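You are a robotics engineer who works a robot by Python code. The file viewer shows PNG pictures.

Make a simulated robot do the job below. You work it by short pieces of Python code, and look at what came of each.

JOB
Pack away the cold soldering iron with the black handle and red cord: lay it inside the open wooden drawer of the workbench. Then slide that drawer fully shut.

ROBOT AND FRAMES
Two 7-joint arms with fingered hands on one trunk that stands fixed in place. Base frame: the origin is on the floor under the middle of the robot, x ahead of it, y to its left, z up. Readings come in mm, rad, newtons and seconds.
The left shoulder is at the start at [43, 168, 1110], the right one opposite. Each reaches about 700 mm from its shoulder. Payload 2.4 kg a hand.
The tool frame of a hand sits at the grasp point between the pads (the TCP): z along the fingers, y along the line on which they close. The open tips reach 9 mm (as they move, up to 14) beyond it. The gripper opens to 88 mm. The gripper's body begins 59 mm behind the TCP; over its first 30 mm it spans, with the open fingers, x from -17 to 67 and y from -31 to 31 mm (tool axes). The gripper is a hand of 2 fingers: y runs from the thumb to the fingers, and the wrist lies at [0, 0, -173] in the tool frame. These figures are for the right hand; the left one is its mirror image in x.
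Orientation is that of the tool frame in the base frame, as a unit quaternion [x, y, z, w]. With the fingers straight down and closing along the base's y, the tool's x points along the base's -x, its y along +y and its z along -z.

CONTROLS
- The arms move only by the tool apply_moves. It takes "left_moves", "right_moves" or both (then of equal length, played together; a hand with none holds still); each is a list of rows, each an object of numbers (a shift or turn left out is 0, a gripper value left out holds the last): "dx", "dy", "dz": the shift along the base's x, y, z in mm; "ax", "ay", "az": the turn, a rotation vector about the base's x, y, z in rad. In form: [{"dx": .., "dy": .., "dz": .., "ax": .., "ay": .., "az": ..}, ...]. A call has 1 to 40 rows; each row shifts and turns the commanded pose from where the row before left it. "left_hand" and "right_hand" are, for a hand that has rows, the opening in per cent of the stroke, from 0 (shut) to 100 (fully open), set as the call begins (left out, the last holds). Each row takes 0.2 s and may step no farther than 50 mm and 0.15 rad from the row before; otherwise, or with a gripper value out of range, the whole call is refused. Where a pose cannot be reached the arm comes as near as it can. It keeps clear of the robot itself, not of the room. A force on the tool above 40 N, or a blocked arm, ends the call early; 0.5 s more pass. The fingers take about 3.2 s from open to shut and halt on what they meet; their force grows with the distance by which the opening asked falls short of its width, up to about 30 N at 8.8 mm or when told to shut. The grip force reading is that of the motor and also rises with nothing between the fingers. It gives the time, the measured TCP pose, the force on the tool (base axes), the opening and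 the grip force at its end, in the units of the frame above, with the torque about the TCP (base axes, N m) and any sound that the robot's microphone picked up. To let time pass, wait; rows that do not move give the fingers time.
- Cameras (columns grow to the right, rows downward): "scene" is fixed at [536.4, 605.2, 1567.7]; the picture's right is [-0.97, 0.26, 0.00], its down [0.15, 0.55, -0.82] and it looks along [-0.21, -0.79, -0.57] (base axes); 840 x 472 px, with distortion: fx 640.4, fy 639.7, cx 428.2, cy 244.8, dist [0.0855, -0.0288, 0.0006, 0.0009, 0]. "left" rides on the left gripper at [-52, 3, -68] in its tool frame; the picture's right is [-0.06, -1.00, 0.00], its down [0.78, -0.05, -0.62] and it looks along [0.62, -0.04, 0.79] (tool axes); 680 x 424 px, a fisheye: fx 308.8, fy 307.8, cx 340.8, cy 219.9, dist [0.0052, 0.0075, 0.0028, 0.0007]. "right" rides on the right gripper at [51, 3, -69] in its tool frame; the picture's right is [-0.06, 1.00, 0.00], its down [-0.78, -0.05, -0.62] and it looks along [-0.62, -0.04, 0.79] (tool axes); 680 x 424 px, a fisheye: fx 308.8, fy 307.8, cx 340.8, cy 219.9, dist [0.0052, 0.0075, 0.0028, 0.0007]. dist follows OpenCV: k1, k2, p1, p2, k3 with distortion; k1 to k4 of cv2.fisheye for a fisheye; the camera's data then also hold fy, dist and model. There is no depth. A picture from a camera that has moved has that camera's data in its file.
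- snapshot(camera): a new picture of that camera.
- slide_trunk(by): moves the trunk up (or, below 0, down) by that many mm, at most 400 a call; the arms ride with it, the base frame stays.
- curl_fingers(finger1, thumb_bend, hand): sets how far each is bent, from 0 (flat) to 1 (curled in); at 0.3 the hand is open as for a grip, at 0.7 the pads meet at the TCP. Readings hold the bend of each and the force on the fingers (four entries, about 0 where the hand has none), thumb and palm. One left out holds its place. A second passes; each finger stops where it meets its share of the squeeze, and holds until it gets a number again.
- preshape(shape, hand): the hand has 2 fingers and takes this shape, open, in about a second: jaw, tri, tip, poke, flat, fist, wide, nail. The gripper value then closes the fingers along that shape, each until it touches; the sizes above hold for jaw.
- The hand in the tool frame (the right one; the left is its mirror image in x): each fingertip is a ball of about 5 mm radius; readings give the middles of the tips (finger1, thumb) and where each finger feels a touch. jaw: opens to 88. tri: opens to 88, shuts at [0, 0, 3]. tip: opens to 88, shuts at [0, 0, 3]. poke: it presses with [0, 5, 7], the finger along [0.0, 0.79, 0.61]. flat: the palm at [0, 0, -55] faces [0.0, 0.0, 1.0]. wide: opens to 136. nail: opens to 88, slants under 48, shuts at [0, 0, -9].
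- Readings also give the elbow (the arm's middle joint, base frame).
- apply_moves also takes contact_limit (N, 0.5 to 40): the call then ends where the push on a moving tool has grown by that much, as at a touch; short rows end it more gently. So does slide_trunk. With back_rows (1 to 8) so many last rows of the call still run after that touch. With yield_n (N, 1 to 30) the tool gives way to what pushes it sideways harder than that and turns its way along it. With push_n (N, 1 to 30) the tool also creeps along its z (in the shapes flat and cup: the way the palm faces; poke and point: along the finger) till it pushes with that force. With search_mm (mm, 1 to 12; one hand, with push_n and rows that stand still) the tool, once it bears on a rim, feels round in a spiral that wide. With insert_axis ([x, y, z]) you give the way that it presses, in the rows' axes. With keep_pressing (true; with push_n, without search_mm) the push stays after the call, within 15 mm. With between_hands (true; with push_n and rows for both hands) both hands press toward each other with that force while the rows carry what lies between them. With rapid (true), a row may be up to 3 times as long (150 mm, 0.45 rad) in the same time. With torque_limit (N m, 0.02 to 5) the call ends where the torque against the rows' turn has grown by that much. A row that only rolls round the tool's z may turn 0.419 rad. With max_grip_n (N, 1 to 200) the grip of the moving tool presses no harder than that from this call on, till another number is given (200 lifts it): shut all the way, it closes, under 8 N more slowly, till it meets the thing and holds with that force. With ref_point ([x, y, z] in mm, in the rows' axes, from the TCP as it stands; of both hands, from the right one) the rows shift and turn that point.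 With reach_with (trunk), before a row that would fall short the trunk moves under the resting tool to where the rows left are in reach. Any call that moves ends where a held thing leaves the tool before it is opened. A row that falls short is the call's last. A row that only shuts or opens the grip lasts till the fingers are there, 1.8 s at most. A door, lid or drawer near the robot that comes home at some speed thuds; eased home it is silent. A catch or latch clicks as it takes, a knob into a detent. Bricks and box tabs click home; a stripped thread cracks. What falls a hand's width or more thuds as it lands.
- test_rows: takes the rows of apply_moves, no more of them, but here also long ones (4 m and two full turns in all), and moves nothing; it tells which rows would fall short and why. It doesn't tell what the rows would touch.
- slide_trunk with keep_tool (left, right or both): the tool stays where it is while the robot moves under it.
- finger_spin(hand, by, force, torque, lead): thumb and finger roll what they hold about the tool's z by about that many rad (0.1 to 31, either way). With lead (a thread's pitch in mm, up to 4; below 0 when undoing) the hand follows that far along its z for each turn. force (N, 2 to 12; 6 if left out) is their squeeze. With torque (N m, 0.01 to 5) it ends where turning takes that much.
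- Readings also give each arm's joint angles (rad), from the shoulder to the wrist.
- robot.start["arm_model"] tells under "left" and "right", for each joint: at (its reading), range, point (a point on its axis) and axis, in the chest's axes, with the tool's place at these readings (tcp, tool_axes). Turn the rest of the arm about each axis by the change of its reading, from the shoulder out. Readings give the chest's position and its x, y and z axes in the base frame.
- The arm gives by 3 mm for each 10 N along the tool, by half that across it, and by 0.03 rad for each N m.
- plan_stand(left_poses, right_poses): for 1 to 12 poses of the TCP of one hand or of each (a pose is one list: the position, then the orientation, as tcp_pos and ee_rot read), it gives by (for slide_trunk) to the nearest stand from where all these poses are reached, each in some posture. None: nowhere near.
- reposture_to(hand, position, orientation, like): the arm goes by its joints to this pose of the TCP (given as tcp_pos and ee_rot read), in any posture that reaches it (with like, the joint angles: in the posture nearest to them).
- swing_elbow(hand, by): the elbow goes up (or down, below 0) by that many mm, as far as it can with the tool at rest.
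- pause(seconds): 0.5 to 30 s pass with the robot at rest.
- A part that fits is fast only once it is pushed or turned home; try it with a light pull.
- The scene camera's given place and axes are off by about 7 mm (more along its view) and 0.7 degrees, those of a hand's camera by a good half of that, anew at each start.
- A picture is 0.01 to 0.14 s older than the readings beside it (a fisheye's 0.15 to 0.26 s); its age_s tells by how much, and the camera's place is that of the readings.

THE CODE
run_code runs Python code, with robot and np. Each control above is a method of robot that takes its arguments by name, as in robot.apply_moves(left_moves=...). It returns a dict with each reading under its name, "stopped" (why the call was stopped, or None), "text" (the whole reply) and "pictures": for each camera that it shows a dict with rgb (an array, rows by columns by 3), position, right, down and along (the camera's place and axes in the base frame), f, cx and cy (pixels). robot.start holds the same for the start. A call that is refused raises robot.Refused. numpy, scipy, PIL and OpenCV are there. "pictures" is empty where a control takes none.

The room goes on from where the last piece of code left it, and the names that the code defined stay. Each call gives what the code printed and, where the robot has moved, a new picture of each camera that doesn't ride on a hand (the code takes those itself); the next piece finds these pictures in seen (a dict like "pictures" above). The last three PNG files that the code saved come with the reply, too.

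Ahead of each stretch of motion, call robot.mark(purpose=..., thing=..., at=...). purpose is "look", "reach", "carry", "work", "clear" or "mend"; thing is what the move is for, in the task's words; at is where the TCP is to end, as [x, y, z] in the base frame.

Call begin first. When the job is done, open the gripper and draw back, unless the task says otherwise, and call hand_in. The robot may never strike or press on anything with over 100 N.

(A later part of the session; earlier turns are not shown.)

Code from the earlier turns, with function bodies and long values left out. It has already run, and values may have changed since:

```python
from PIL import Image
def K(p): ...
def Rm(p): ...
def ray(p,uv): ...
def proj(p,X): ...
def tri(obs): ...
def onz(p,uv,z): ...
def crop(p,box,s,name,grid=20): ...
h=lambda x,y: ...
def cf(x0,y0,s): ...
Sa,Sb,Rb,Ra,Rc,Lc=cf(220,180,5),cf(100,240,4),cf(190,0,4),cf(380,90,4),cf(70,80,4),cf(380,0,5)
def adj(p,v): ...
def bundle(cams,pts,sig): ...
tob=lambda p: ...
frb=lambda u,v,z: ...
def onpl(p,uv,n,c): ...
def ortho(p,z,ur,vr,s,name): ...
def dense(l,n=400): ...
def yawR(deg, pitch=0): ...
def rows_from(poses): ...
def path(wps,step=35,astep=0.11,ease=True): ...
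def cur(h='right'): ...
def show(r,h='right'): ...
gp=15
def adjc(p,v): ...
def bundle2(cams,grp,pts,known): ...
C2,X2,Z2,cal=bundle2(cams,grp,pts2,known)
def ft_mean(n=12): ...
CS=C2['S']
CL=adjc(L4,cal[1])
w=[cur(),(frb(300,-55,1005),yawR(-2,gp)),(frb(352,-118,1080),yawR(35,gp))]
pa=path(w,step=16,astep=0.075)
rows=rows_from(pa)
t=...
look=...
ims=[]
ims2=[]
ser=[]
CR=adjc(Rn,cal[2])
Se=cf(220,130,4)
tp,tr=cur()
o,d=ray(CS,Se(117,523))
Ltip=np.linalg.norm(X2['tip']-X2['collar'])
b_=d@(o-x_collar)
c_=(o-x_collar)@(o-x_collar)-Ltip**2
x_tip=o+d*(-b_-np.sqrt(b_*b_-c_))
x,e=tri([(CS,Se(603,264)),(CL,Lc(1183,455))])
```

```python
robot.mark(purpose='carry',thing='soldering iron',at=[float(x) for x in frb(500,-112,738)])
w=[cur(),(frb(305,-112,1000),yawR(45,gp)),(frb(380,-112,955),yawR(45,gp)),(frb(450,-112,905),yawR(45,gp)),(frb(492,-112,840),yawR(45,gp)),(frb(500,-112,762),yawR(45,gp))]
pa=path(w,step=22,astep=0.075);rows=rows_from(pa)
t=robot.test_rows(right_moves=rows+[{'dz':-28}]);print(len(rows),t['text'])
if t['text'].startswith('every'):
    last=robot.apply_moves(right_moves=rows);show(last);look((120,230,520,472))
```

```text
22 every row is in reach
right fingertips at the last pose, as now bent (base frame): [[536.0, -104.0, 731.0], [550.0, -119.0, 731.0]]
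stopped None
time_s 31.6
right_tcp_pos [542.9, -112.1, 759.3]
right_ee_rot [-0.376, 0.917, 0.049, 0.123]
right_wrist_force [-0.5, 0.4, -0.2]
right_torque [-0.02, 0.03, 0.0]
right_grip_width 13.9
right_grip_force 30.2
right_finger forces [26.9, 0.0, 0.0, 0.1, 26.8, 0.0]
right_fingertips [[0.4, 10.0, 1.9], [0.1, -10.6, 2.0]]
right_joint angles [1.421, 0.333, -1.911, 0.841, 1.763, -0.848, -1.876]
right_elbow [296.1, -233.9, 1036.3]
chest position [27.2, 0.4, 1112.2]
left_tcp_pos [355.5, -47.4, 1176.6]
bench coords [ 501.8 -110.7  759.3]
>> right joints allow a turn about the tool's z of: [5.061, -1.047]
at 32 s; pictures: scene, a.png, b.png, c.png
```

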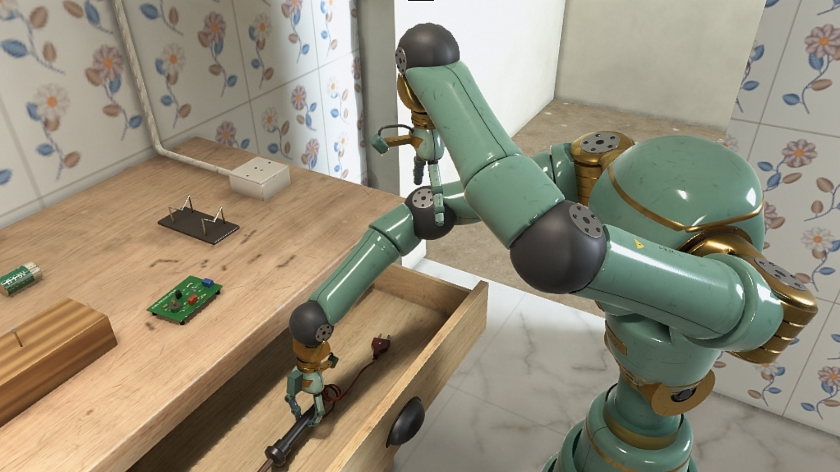

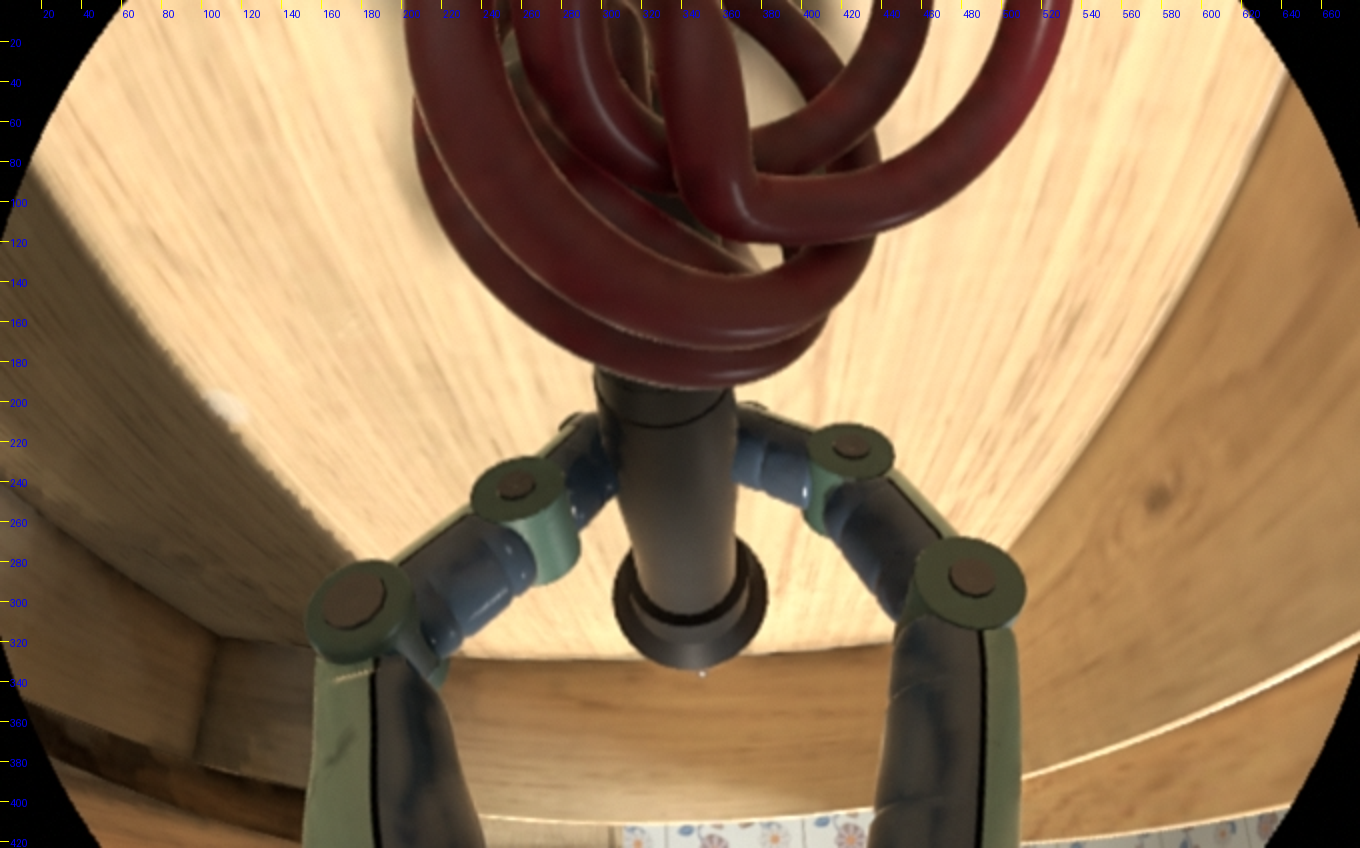

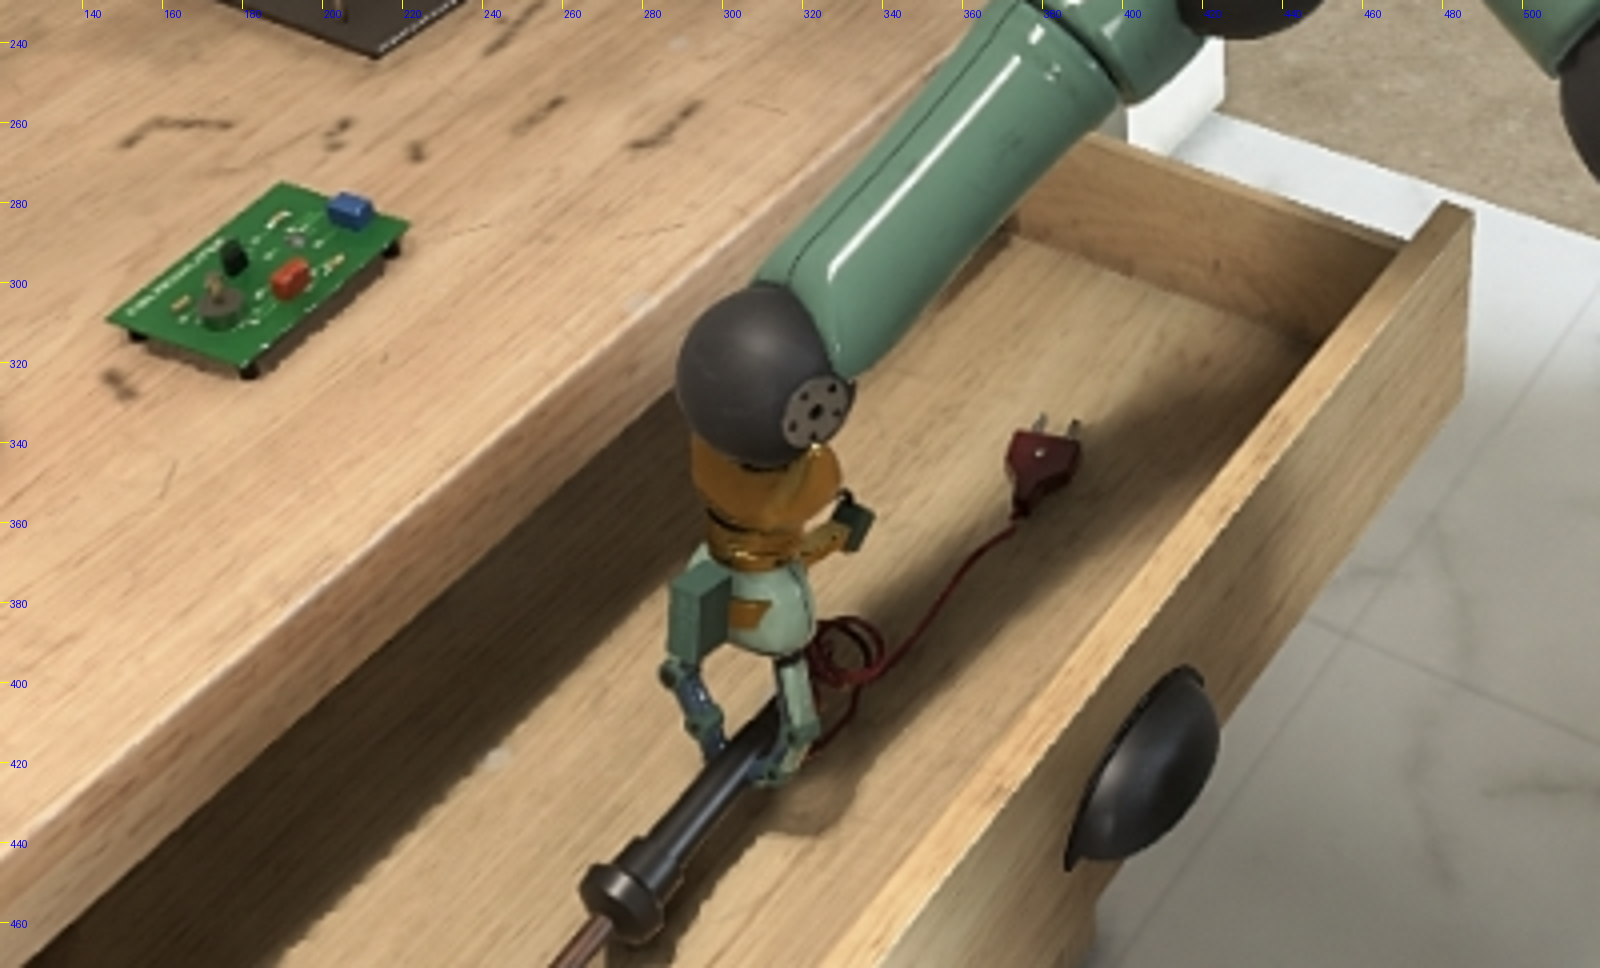

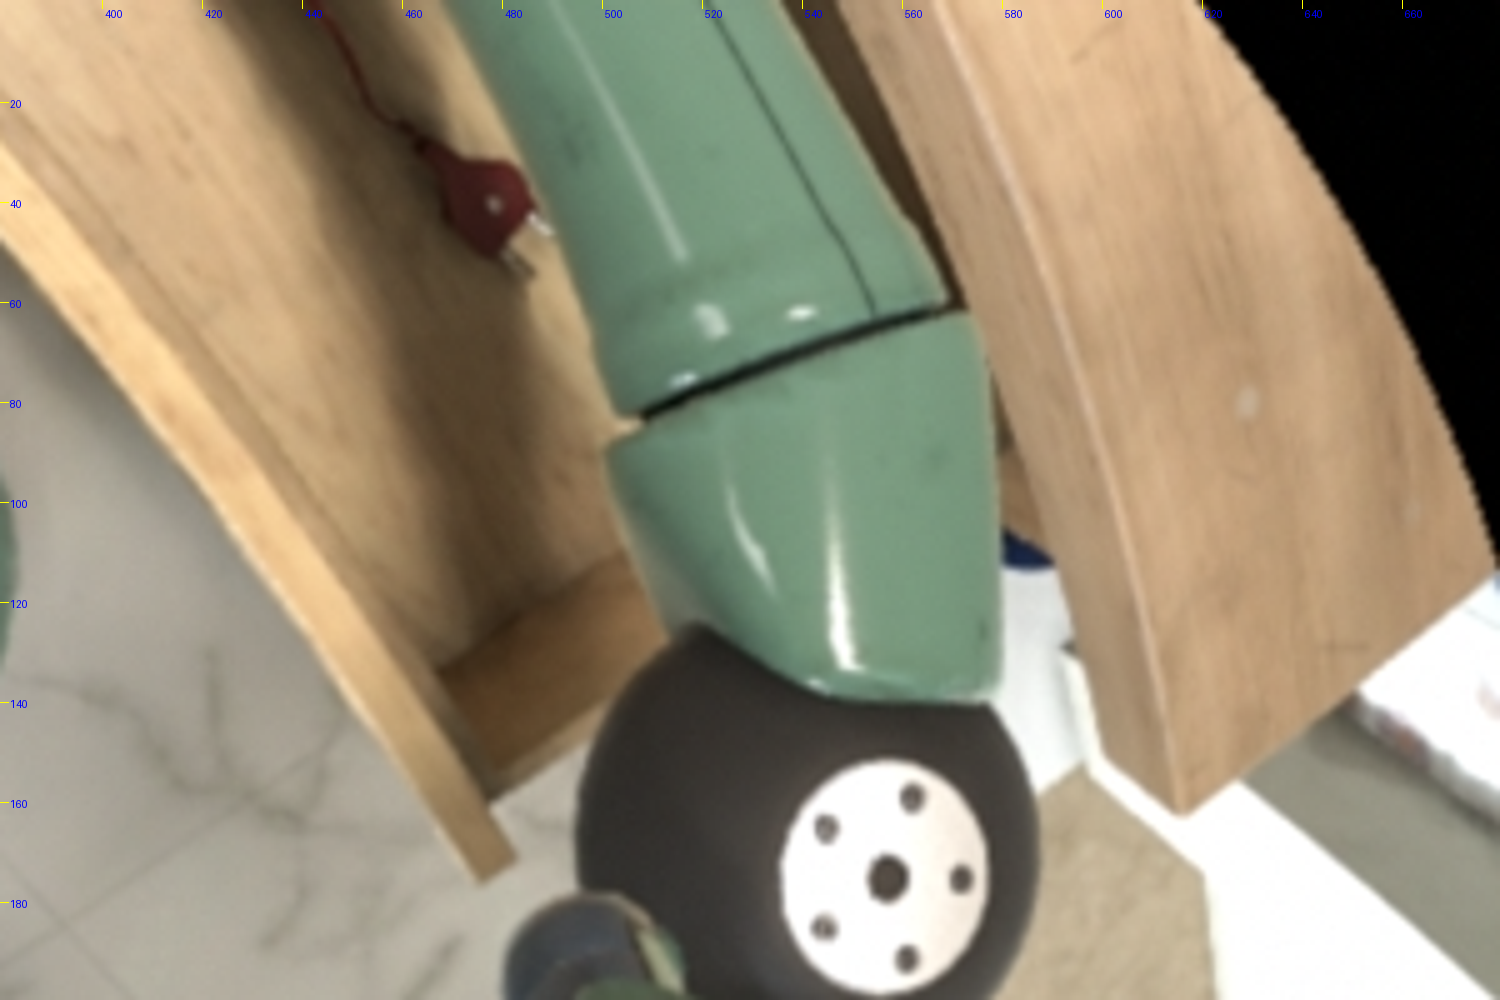

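```python
last=robot.apply_moves(right_moves=[{'dz':-z} for z in [5,5,5,4,3]],contact_limit=3.5);show(last);look((120,230,520,472))
```

```text
stopped None
time_s 33.0
right_tcp_pos [543.4, -113.0, 739.6]
right_ee_rot [-0.376, 0.917, 0.049, 0.123]
right_wrist_force [-0.6, -0.5, -0.3]
right_torque [-0.02, 0.01, -0.01]
right_grip_width 13.9
right_grip_force 30.6
right_finger forces [27.0, 0.0, 0.0, 0.0, 27.1, 0.1]
right_fingertips [[0.4, 10.0, 1.9], [0.1, -10.6, 2.0]]
right_joint angles [1.356, 0.281, -1.881, 0.719, 1.777, -0.836, -1.953]
right_elbow [296.9, -219.4, 1020.9]
chest position [27.1, 0.4, 1112.2]
left_tcp_pos [354.2, -48.3, 1175.6]
bench coords [ 501.5 -109.7  739.6]
>> right joints allow a turn about the tool's z of: [5.061, -1.047]
at 33 s; pictures: scene, a.png, b.png, c.png
```

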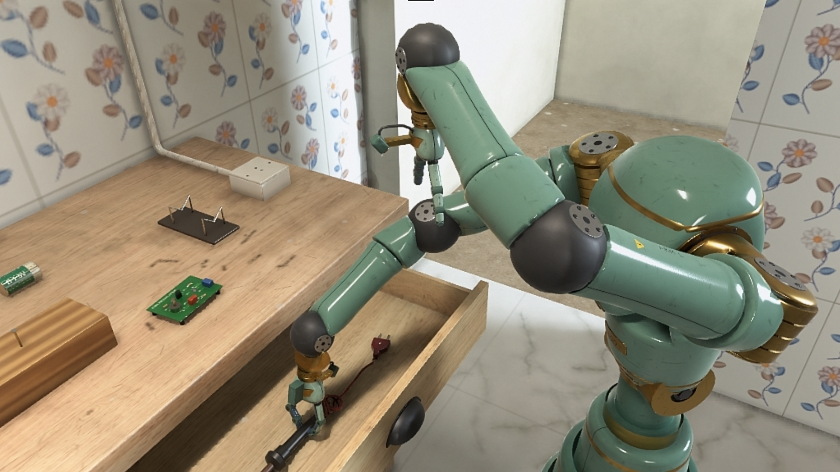

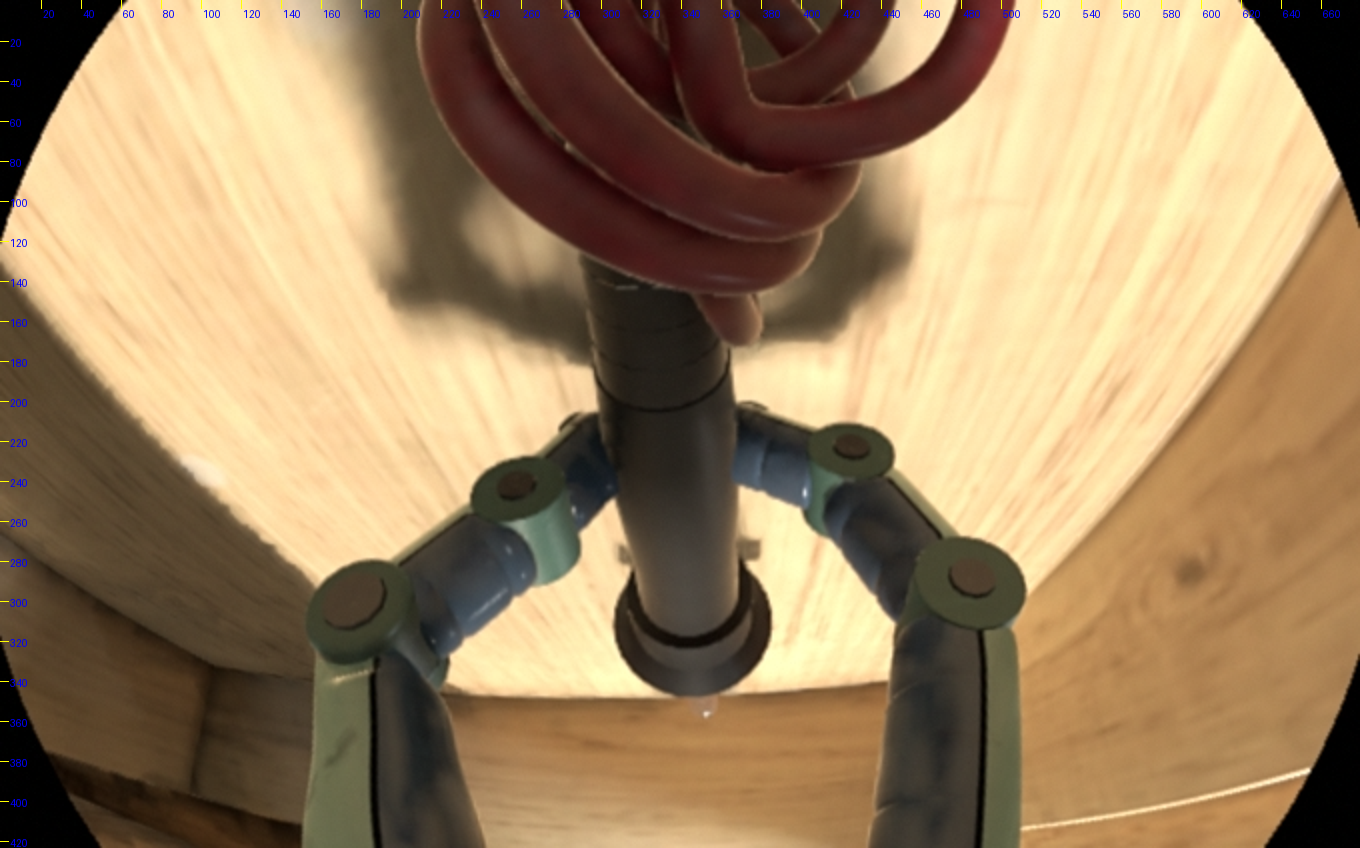

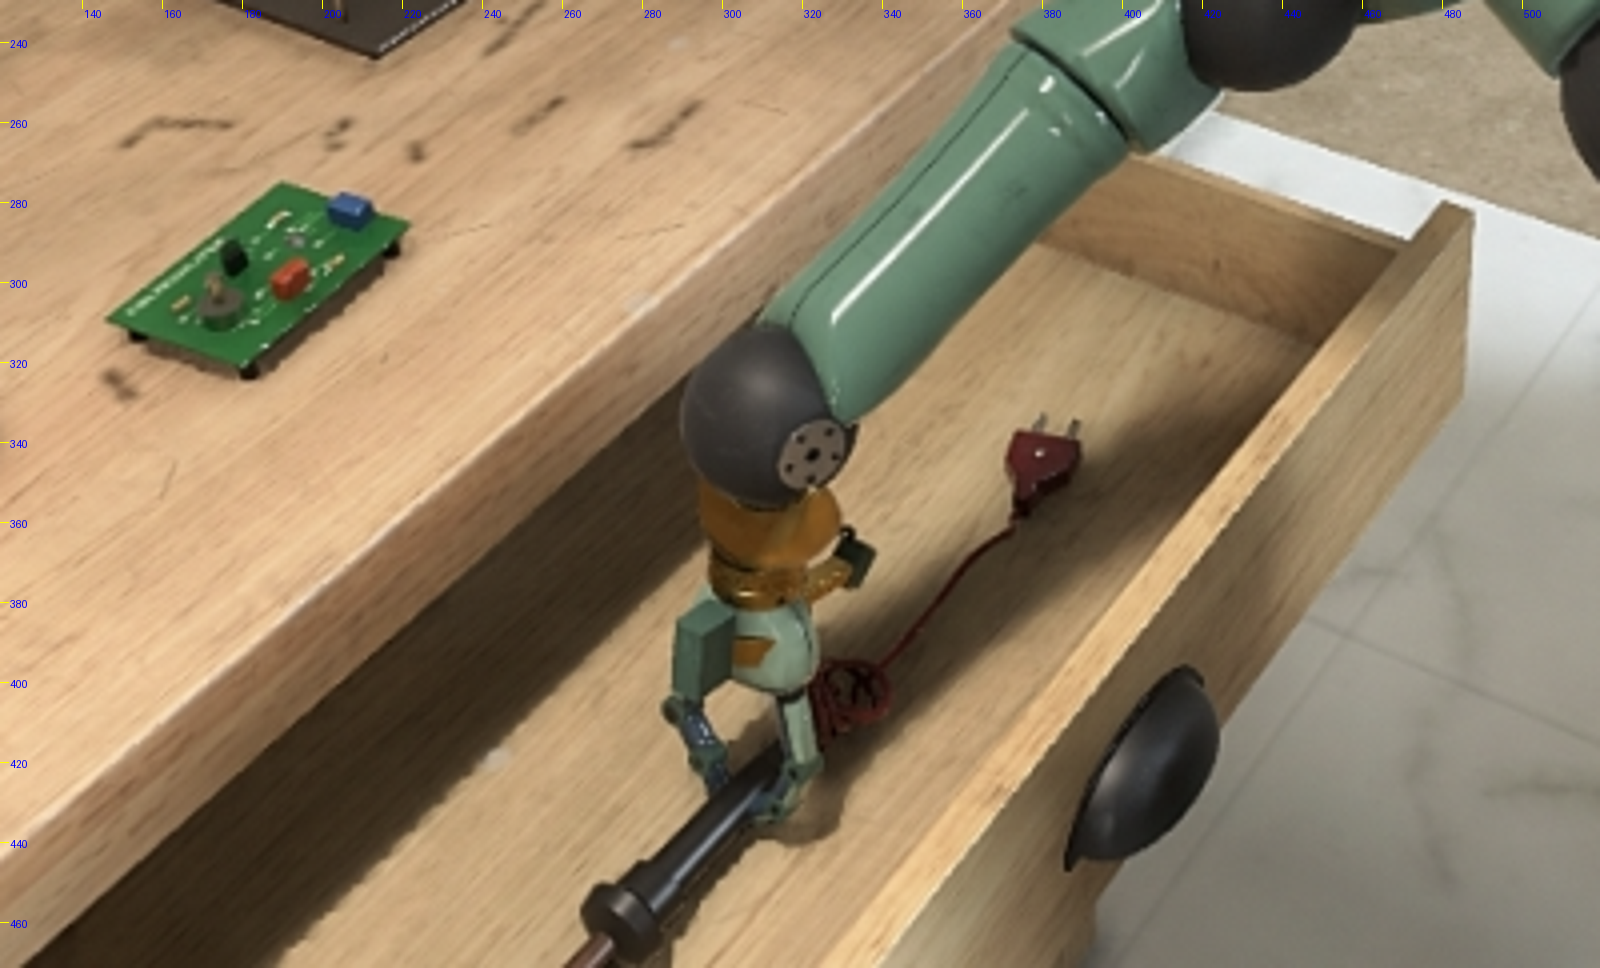

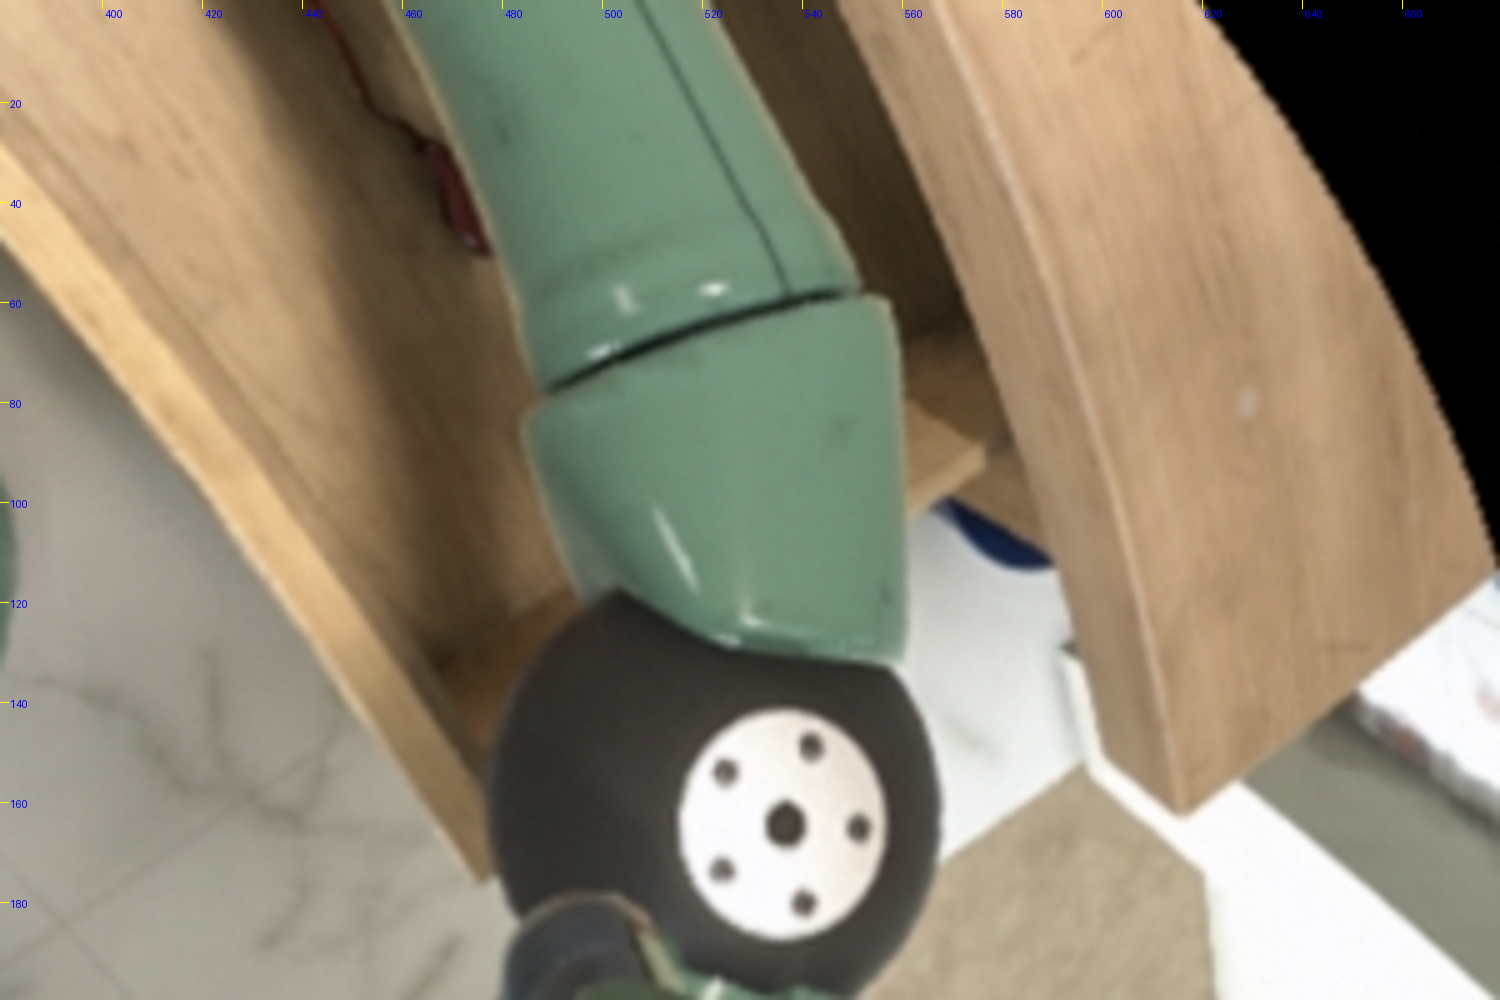

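```python
last=robot.apply_moves(right_moves=[{'dz':-z} for z in [4,3]],contact_limit=3.5);show(last)
robot.mark(purpose='clear',thing='soldering iron',at=[float(x) for x in frb(480,-125,850)])
last=robot.apply_moves(right_moves=[{'dz':0}],right_hand=50);show(last);look((120,230,520,472))
w=[cur(),(frb(492,-112,800),yawR(43,gp)),(frb(450,-170,875),yawR(20,22)),(frb(390,-275,875),yawR(-15,32)),(frb(350,-300,815),yawR(-32,40)),(frb(345,-275,768),yawR(-35,42))]
pa=path(w,step=35,astep=0.12);rows=rows_from(pa)
t=robot.test_rows(right_moves=rows+rows_from([pa[-1],(frb(345,-180,765),yawR(-35,52)),(frb(345,-80,765),yawR(-35,65)),(frb(345,50,765),yawR(-35,65))]));print(len(rows),t['text'])
```

```text
stopped stopped in row 2 (right hand): the force on the tool changed by as much as was asked; the commanded pose now lies on the row's line, as far along as the tool got
time_s 34.2
right_tcp_pos [544.2, -111.7, 734.8]
right_ee_rot [-0.377, 0.917, 0.05, 0.123]
right_wrist_force [1.0, -0.2, 1.8]
right_torque [0.02, 0.02, 0.0]
right_grip_width 14.0
right_grip_force 30.0
right_finger forces [26.9, 0.0, 0.1, 0.0, 28.0, 0.0]
right_fingertips [[0.4, 10.0, 1.9], [0.1, -10.6, 2.0]]
right_joint angles [1.337, 0.264, -1.868, 0.679, 1.78, -0.836, -1.977]
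right_elbow [295.4, -212.8, 1015.7]
chest position [27.0, 0.4, 1112.3]
left_tcp_pos [354.2, -48.4, 1175.6]
bench coords [ 503.  -110.1  734.8]
>> right joints allow a turn about the tool's z of: [5.061, -0.873]
>> stopped in row 2 (right hand): the force on the tool changed by as much as was asked; the commanded pose now lies on the row's line, as far along as the tool got
stopped None
time_s 35.4
right_tcp_pos [542.6, -111.5, 733.3]
right_ee_rot [-0.377, 0.917, 0.05, 0.123]
right_wrist_force [0.3, -0.1, 0.1]
right_torque [0.02, 0.02, 0.04]
right_grip_width 43.7
right_grip_force 0.0
right_finger forces [0.0, 0.1, 0.1, 0.0, 0.0, 0.0]
right_fingertips [[0.7, 27.7, 2.7], [-0.3, -28.2, 3.3]]
right_joint angles [1.337, 0.265, -1.868, 0.681, 1.778, -0.834, -1.977]
right_elbow [295.4, -212.8, 1015.7]
chest position [27.0, 0.5, 1112.2]
left_tcp_pos [354.2, -48.2, 1175.7]
bench coords [ 502.  -111.3  733.3]
>> right joints allow a turn about the tool's z of: [5.061, -0.873]
17 every row is in reach
right fingertips at the last pose, as now bent (base frame): [[563.0, -317.0, 765.0], [532.0, -362.0, 765.0]]
at 35 s; pictures: scene, a.png, b.png, c.png
```

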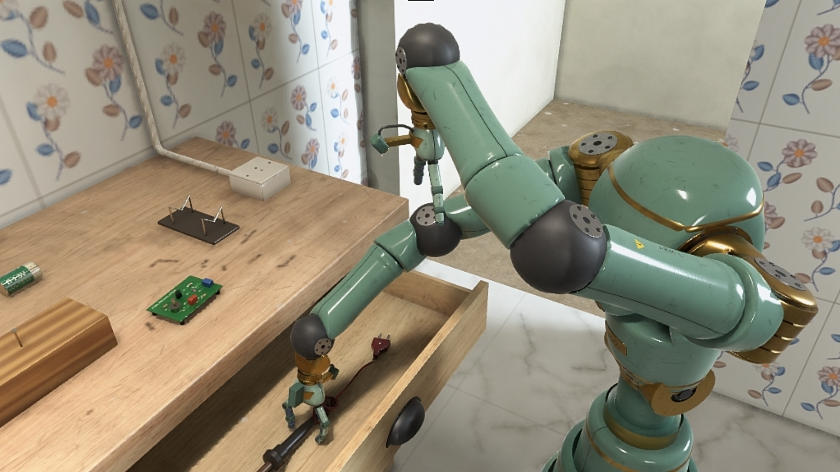

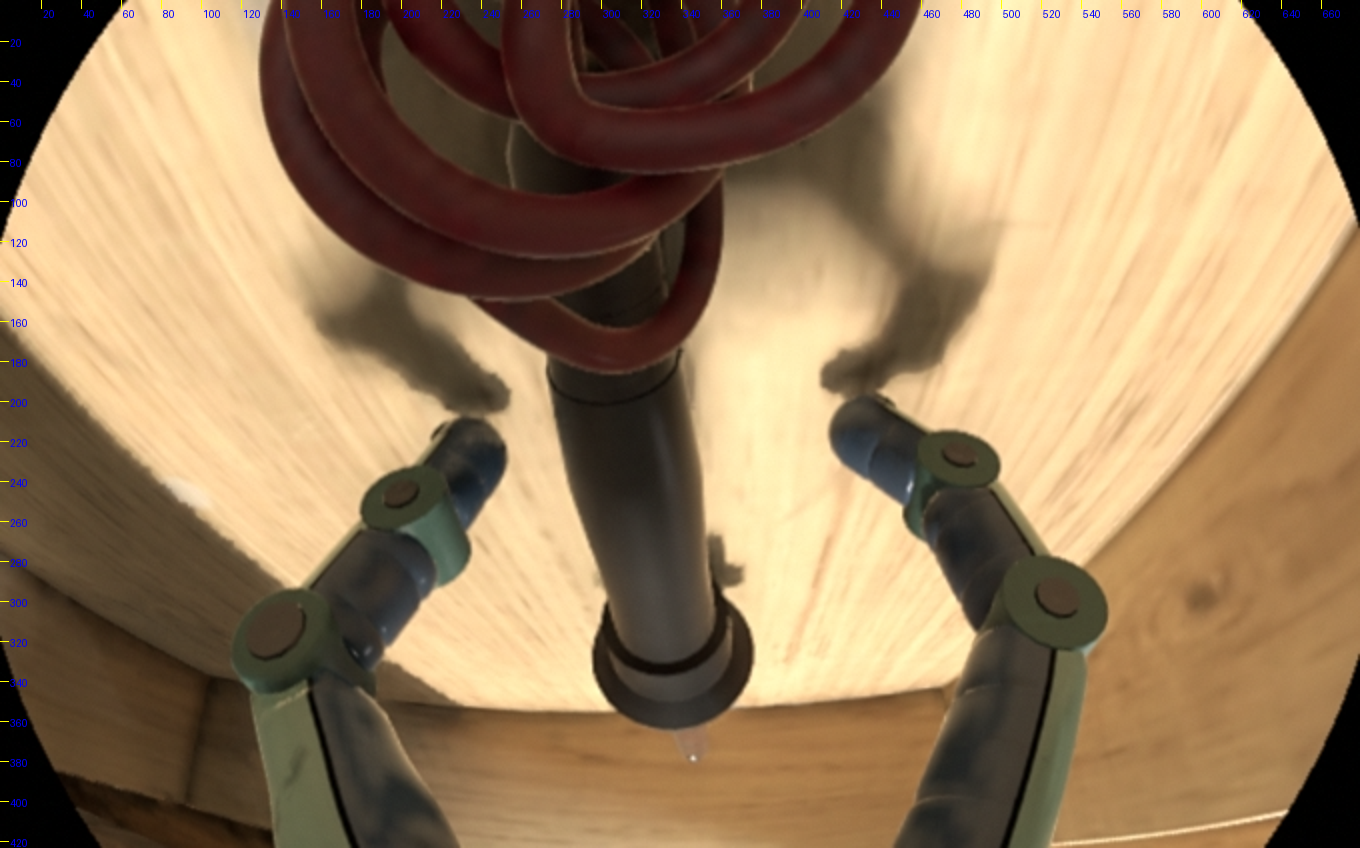

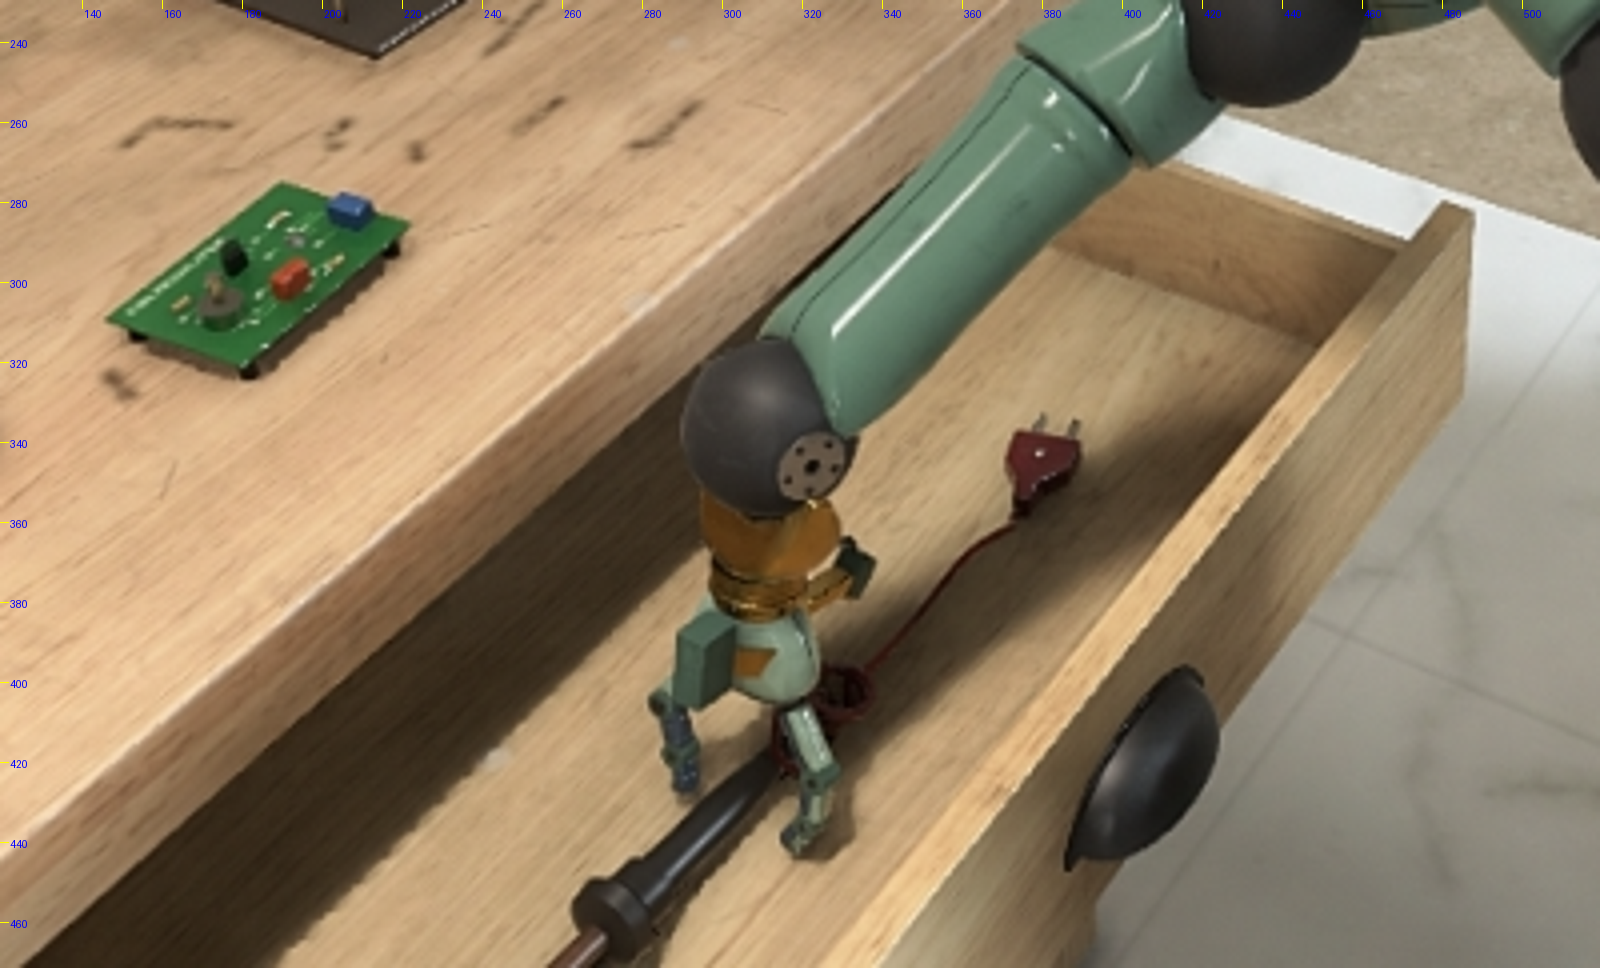

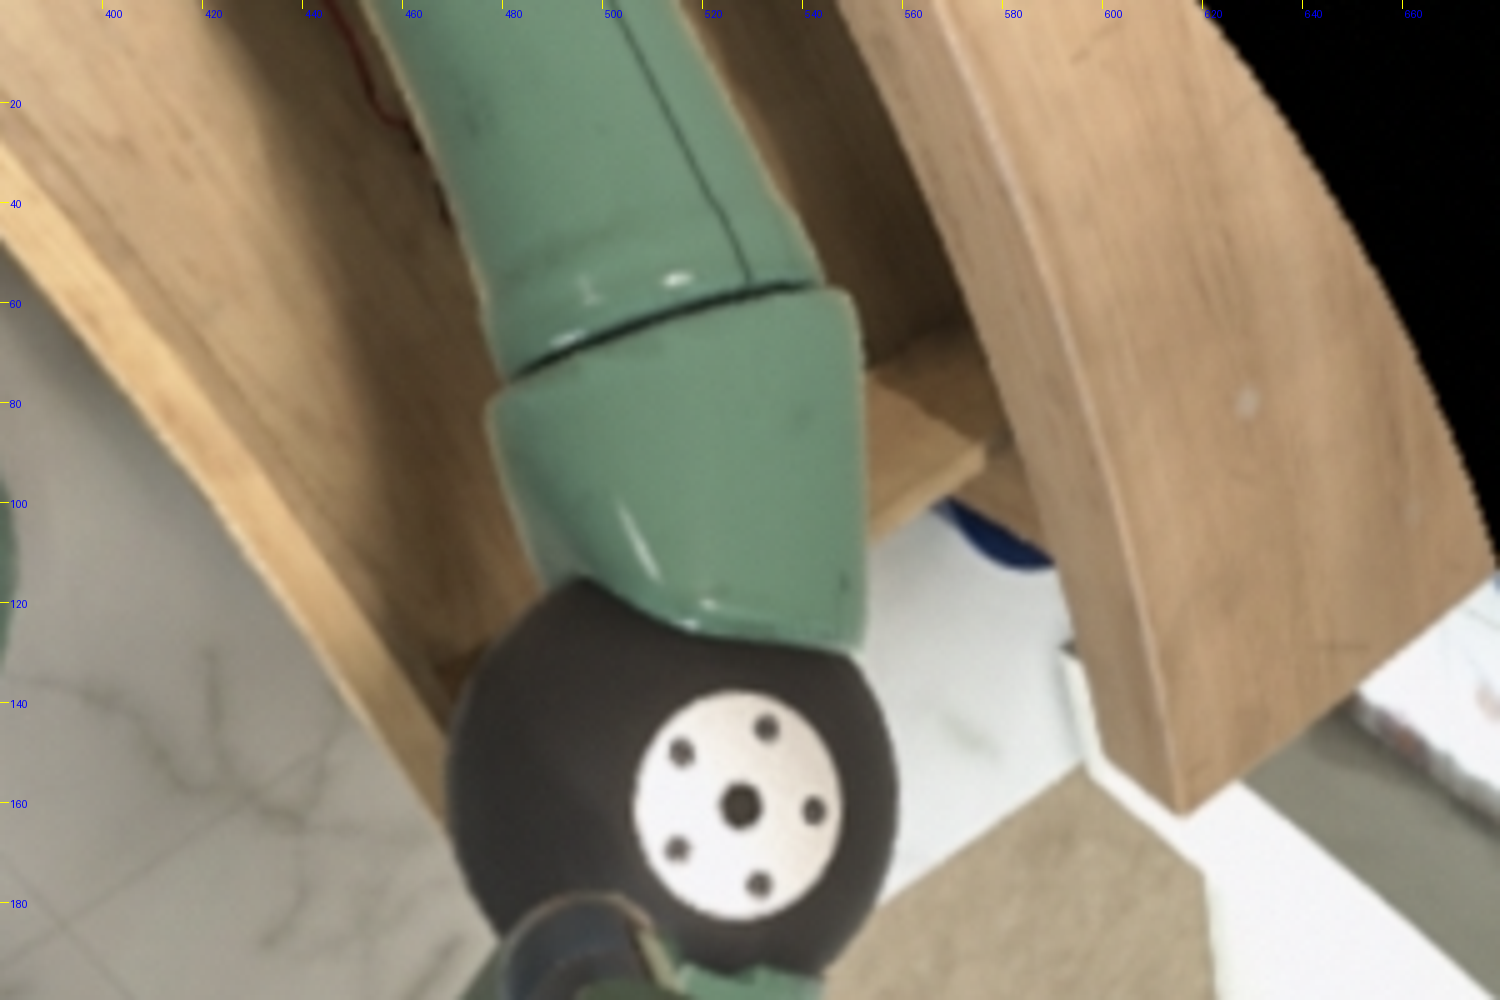

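```python
for i,(p,r) in enumerate(pa): print(i,tob(p).round(), 'cam',tob(p+r.apply([60,0,-60])).round())
k=4
robot.mark(purpose='clear',thing='soldering iron',at=[float(x) for x in pa[k][0]])
last=robot.apply_moves(right_moves=rows[:k])
if last['stopped'] is None:
    robot.mark(purpose='reach',thing='drawer',at=[float(x) for x in pa[-1][0]])
    last=robot.apply_moves(right_moves=rows[k:],right_hand=0)
show(last);look((120,230,520,472))
```

```text
0 [ 502. -111.  733.] cam [ 428. -112.  775.]
1 [ 500. -110.  747.] cam [ 427. -111.  789.]
2 [ 497. -110.  772.] cam [ 423. -111.  815.]
3 [ 491. -113.  803.] cam [ 418. -116.  845.]
4 [ 483. -124.  832.] cam [ 409. -136.  871.]
5 [ 469. -142.  857.] cam [ 396. -163.  894.]
6 [ 455. -162.  873.] cam [ 384. -192.  908.]
7 [ 443. -181.  875.] cam [ 374. -219.  907.]
8 [ 432. -202.  875.] cam [ 368. -248.  904.]
9 [ 422. -224.  875.] cam [ 362. -278.  901.]
10 [ 411. -245.  875.] cam [ 357. -306.  899.]
11 [ 399. -264.  875.] cam [ 353. -331.  896.]
12 [ 387. -278.  874.] cam [ 347. -351.  892.]
13 [ 369. -292.  857.] cam [ 338. -370.  871.]
14 [ 354. -300.  829.] cam [ 331. -381.  839.]
15 [ 348. -296.  801.] cam [ 330. -378.  808.]
16 [ 345. -283.  780.] cam [ 330. -367.  785.]
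17 [ 345. -275.  768.] cam [ 330. -358.  772.]
stopped None
time_s 40.4
right_tcp_pos [316.9, -108.1, 769.0]
right_ee_rot [0.28, 0.891, -0.108, 0.34]
right_wrist_force [0.0, 0.5, -0.3]
right_torque [0.01, 0.03, 0.03]
right_grip_width 0.0
right_grip_force 2.8
right_finger forces [0.0, 0.0, 0.0, 0.1, 0.0, 0.0]
right_fingertips [[0.0, 2.2, 2.5], [-0.4, -4.6, 2.2]]
right_joint angles [1.401, 0.37, -2.238, 2.121, 0.55, -1.759, 1.093]
right_elbow [290.4, -246.0, 1027.4]
chest position [27.0, -0.9, 1111.4]
left_tcp_pos [354.2, -48.1, 1175.6]
bench coords [ 345.1 -273.6  769. ]
>> right joints allow a turn about the tool's z of: [3.491, -4.363]
at 40 s; pictures: scene, a.png, b.png, c.png
```

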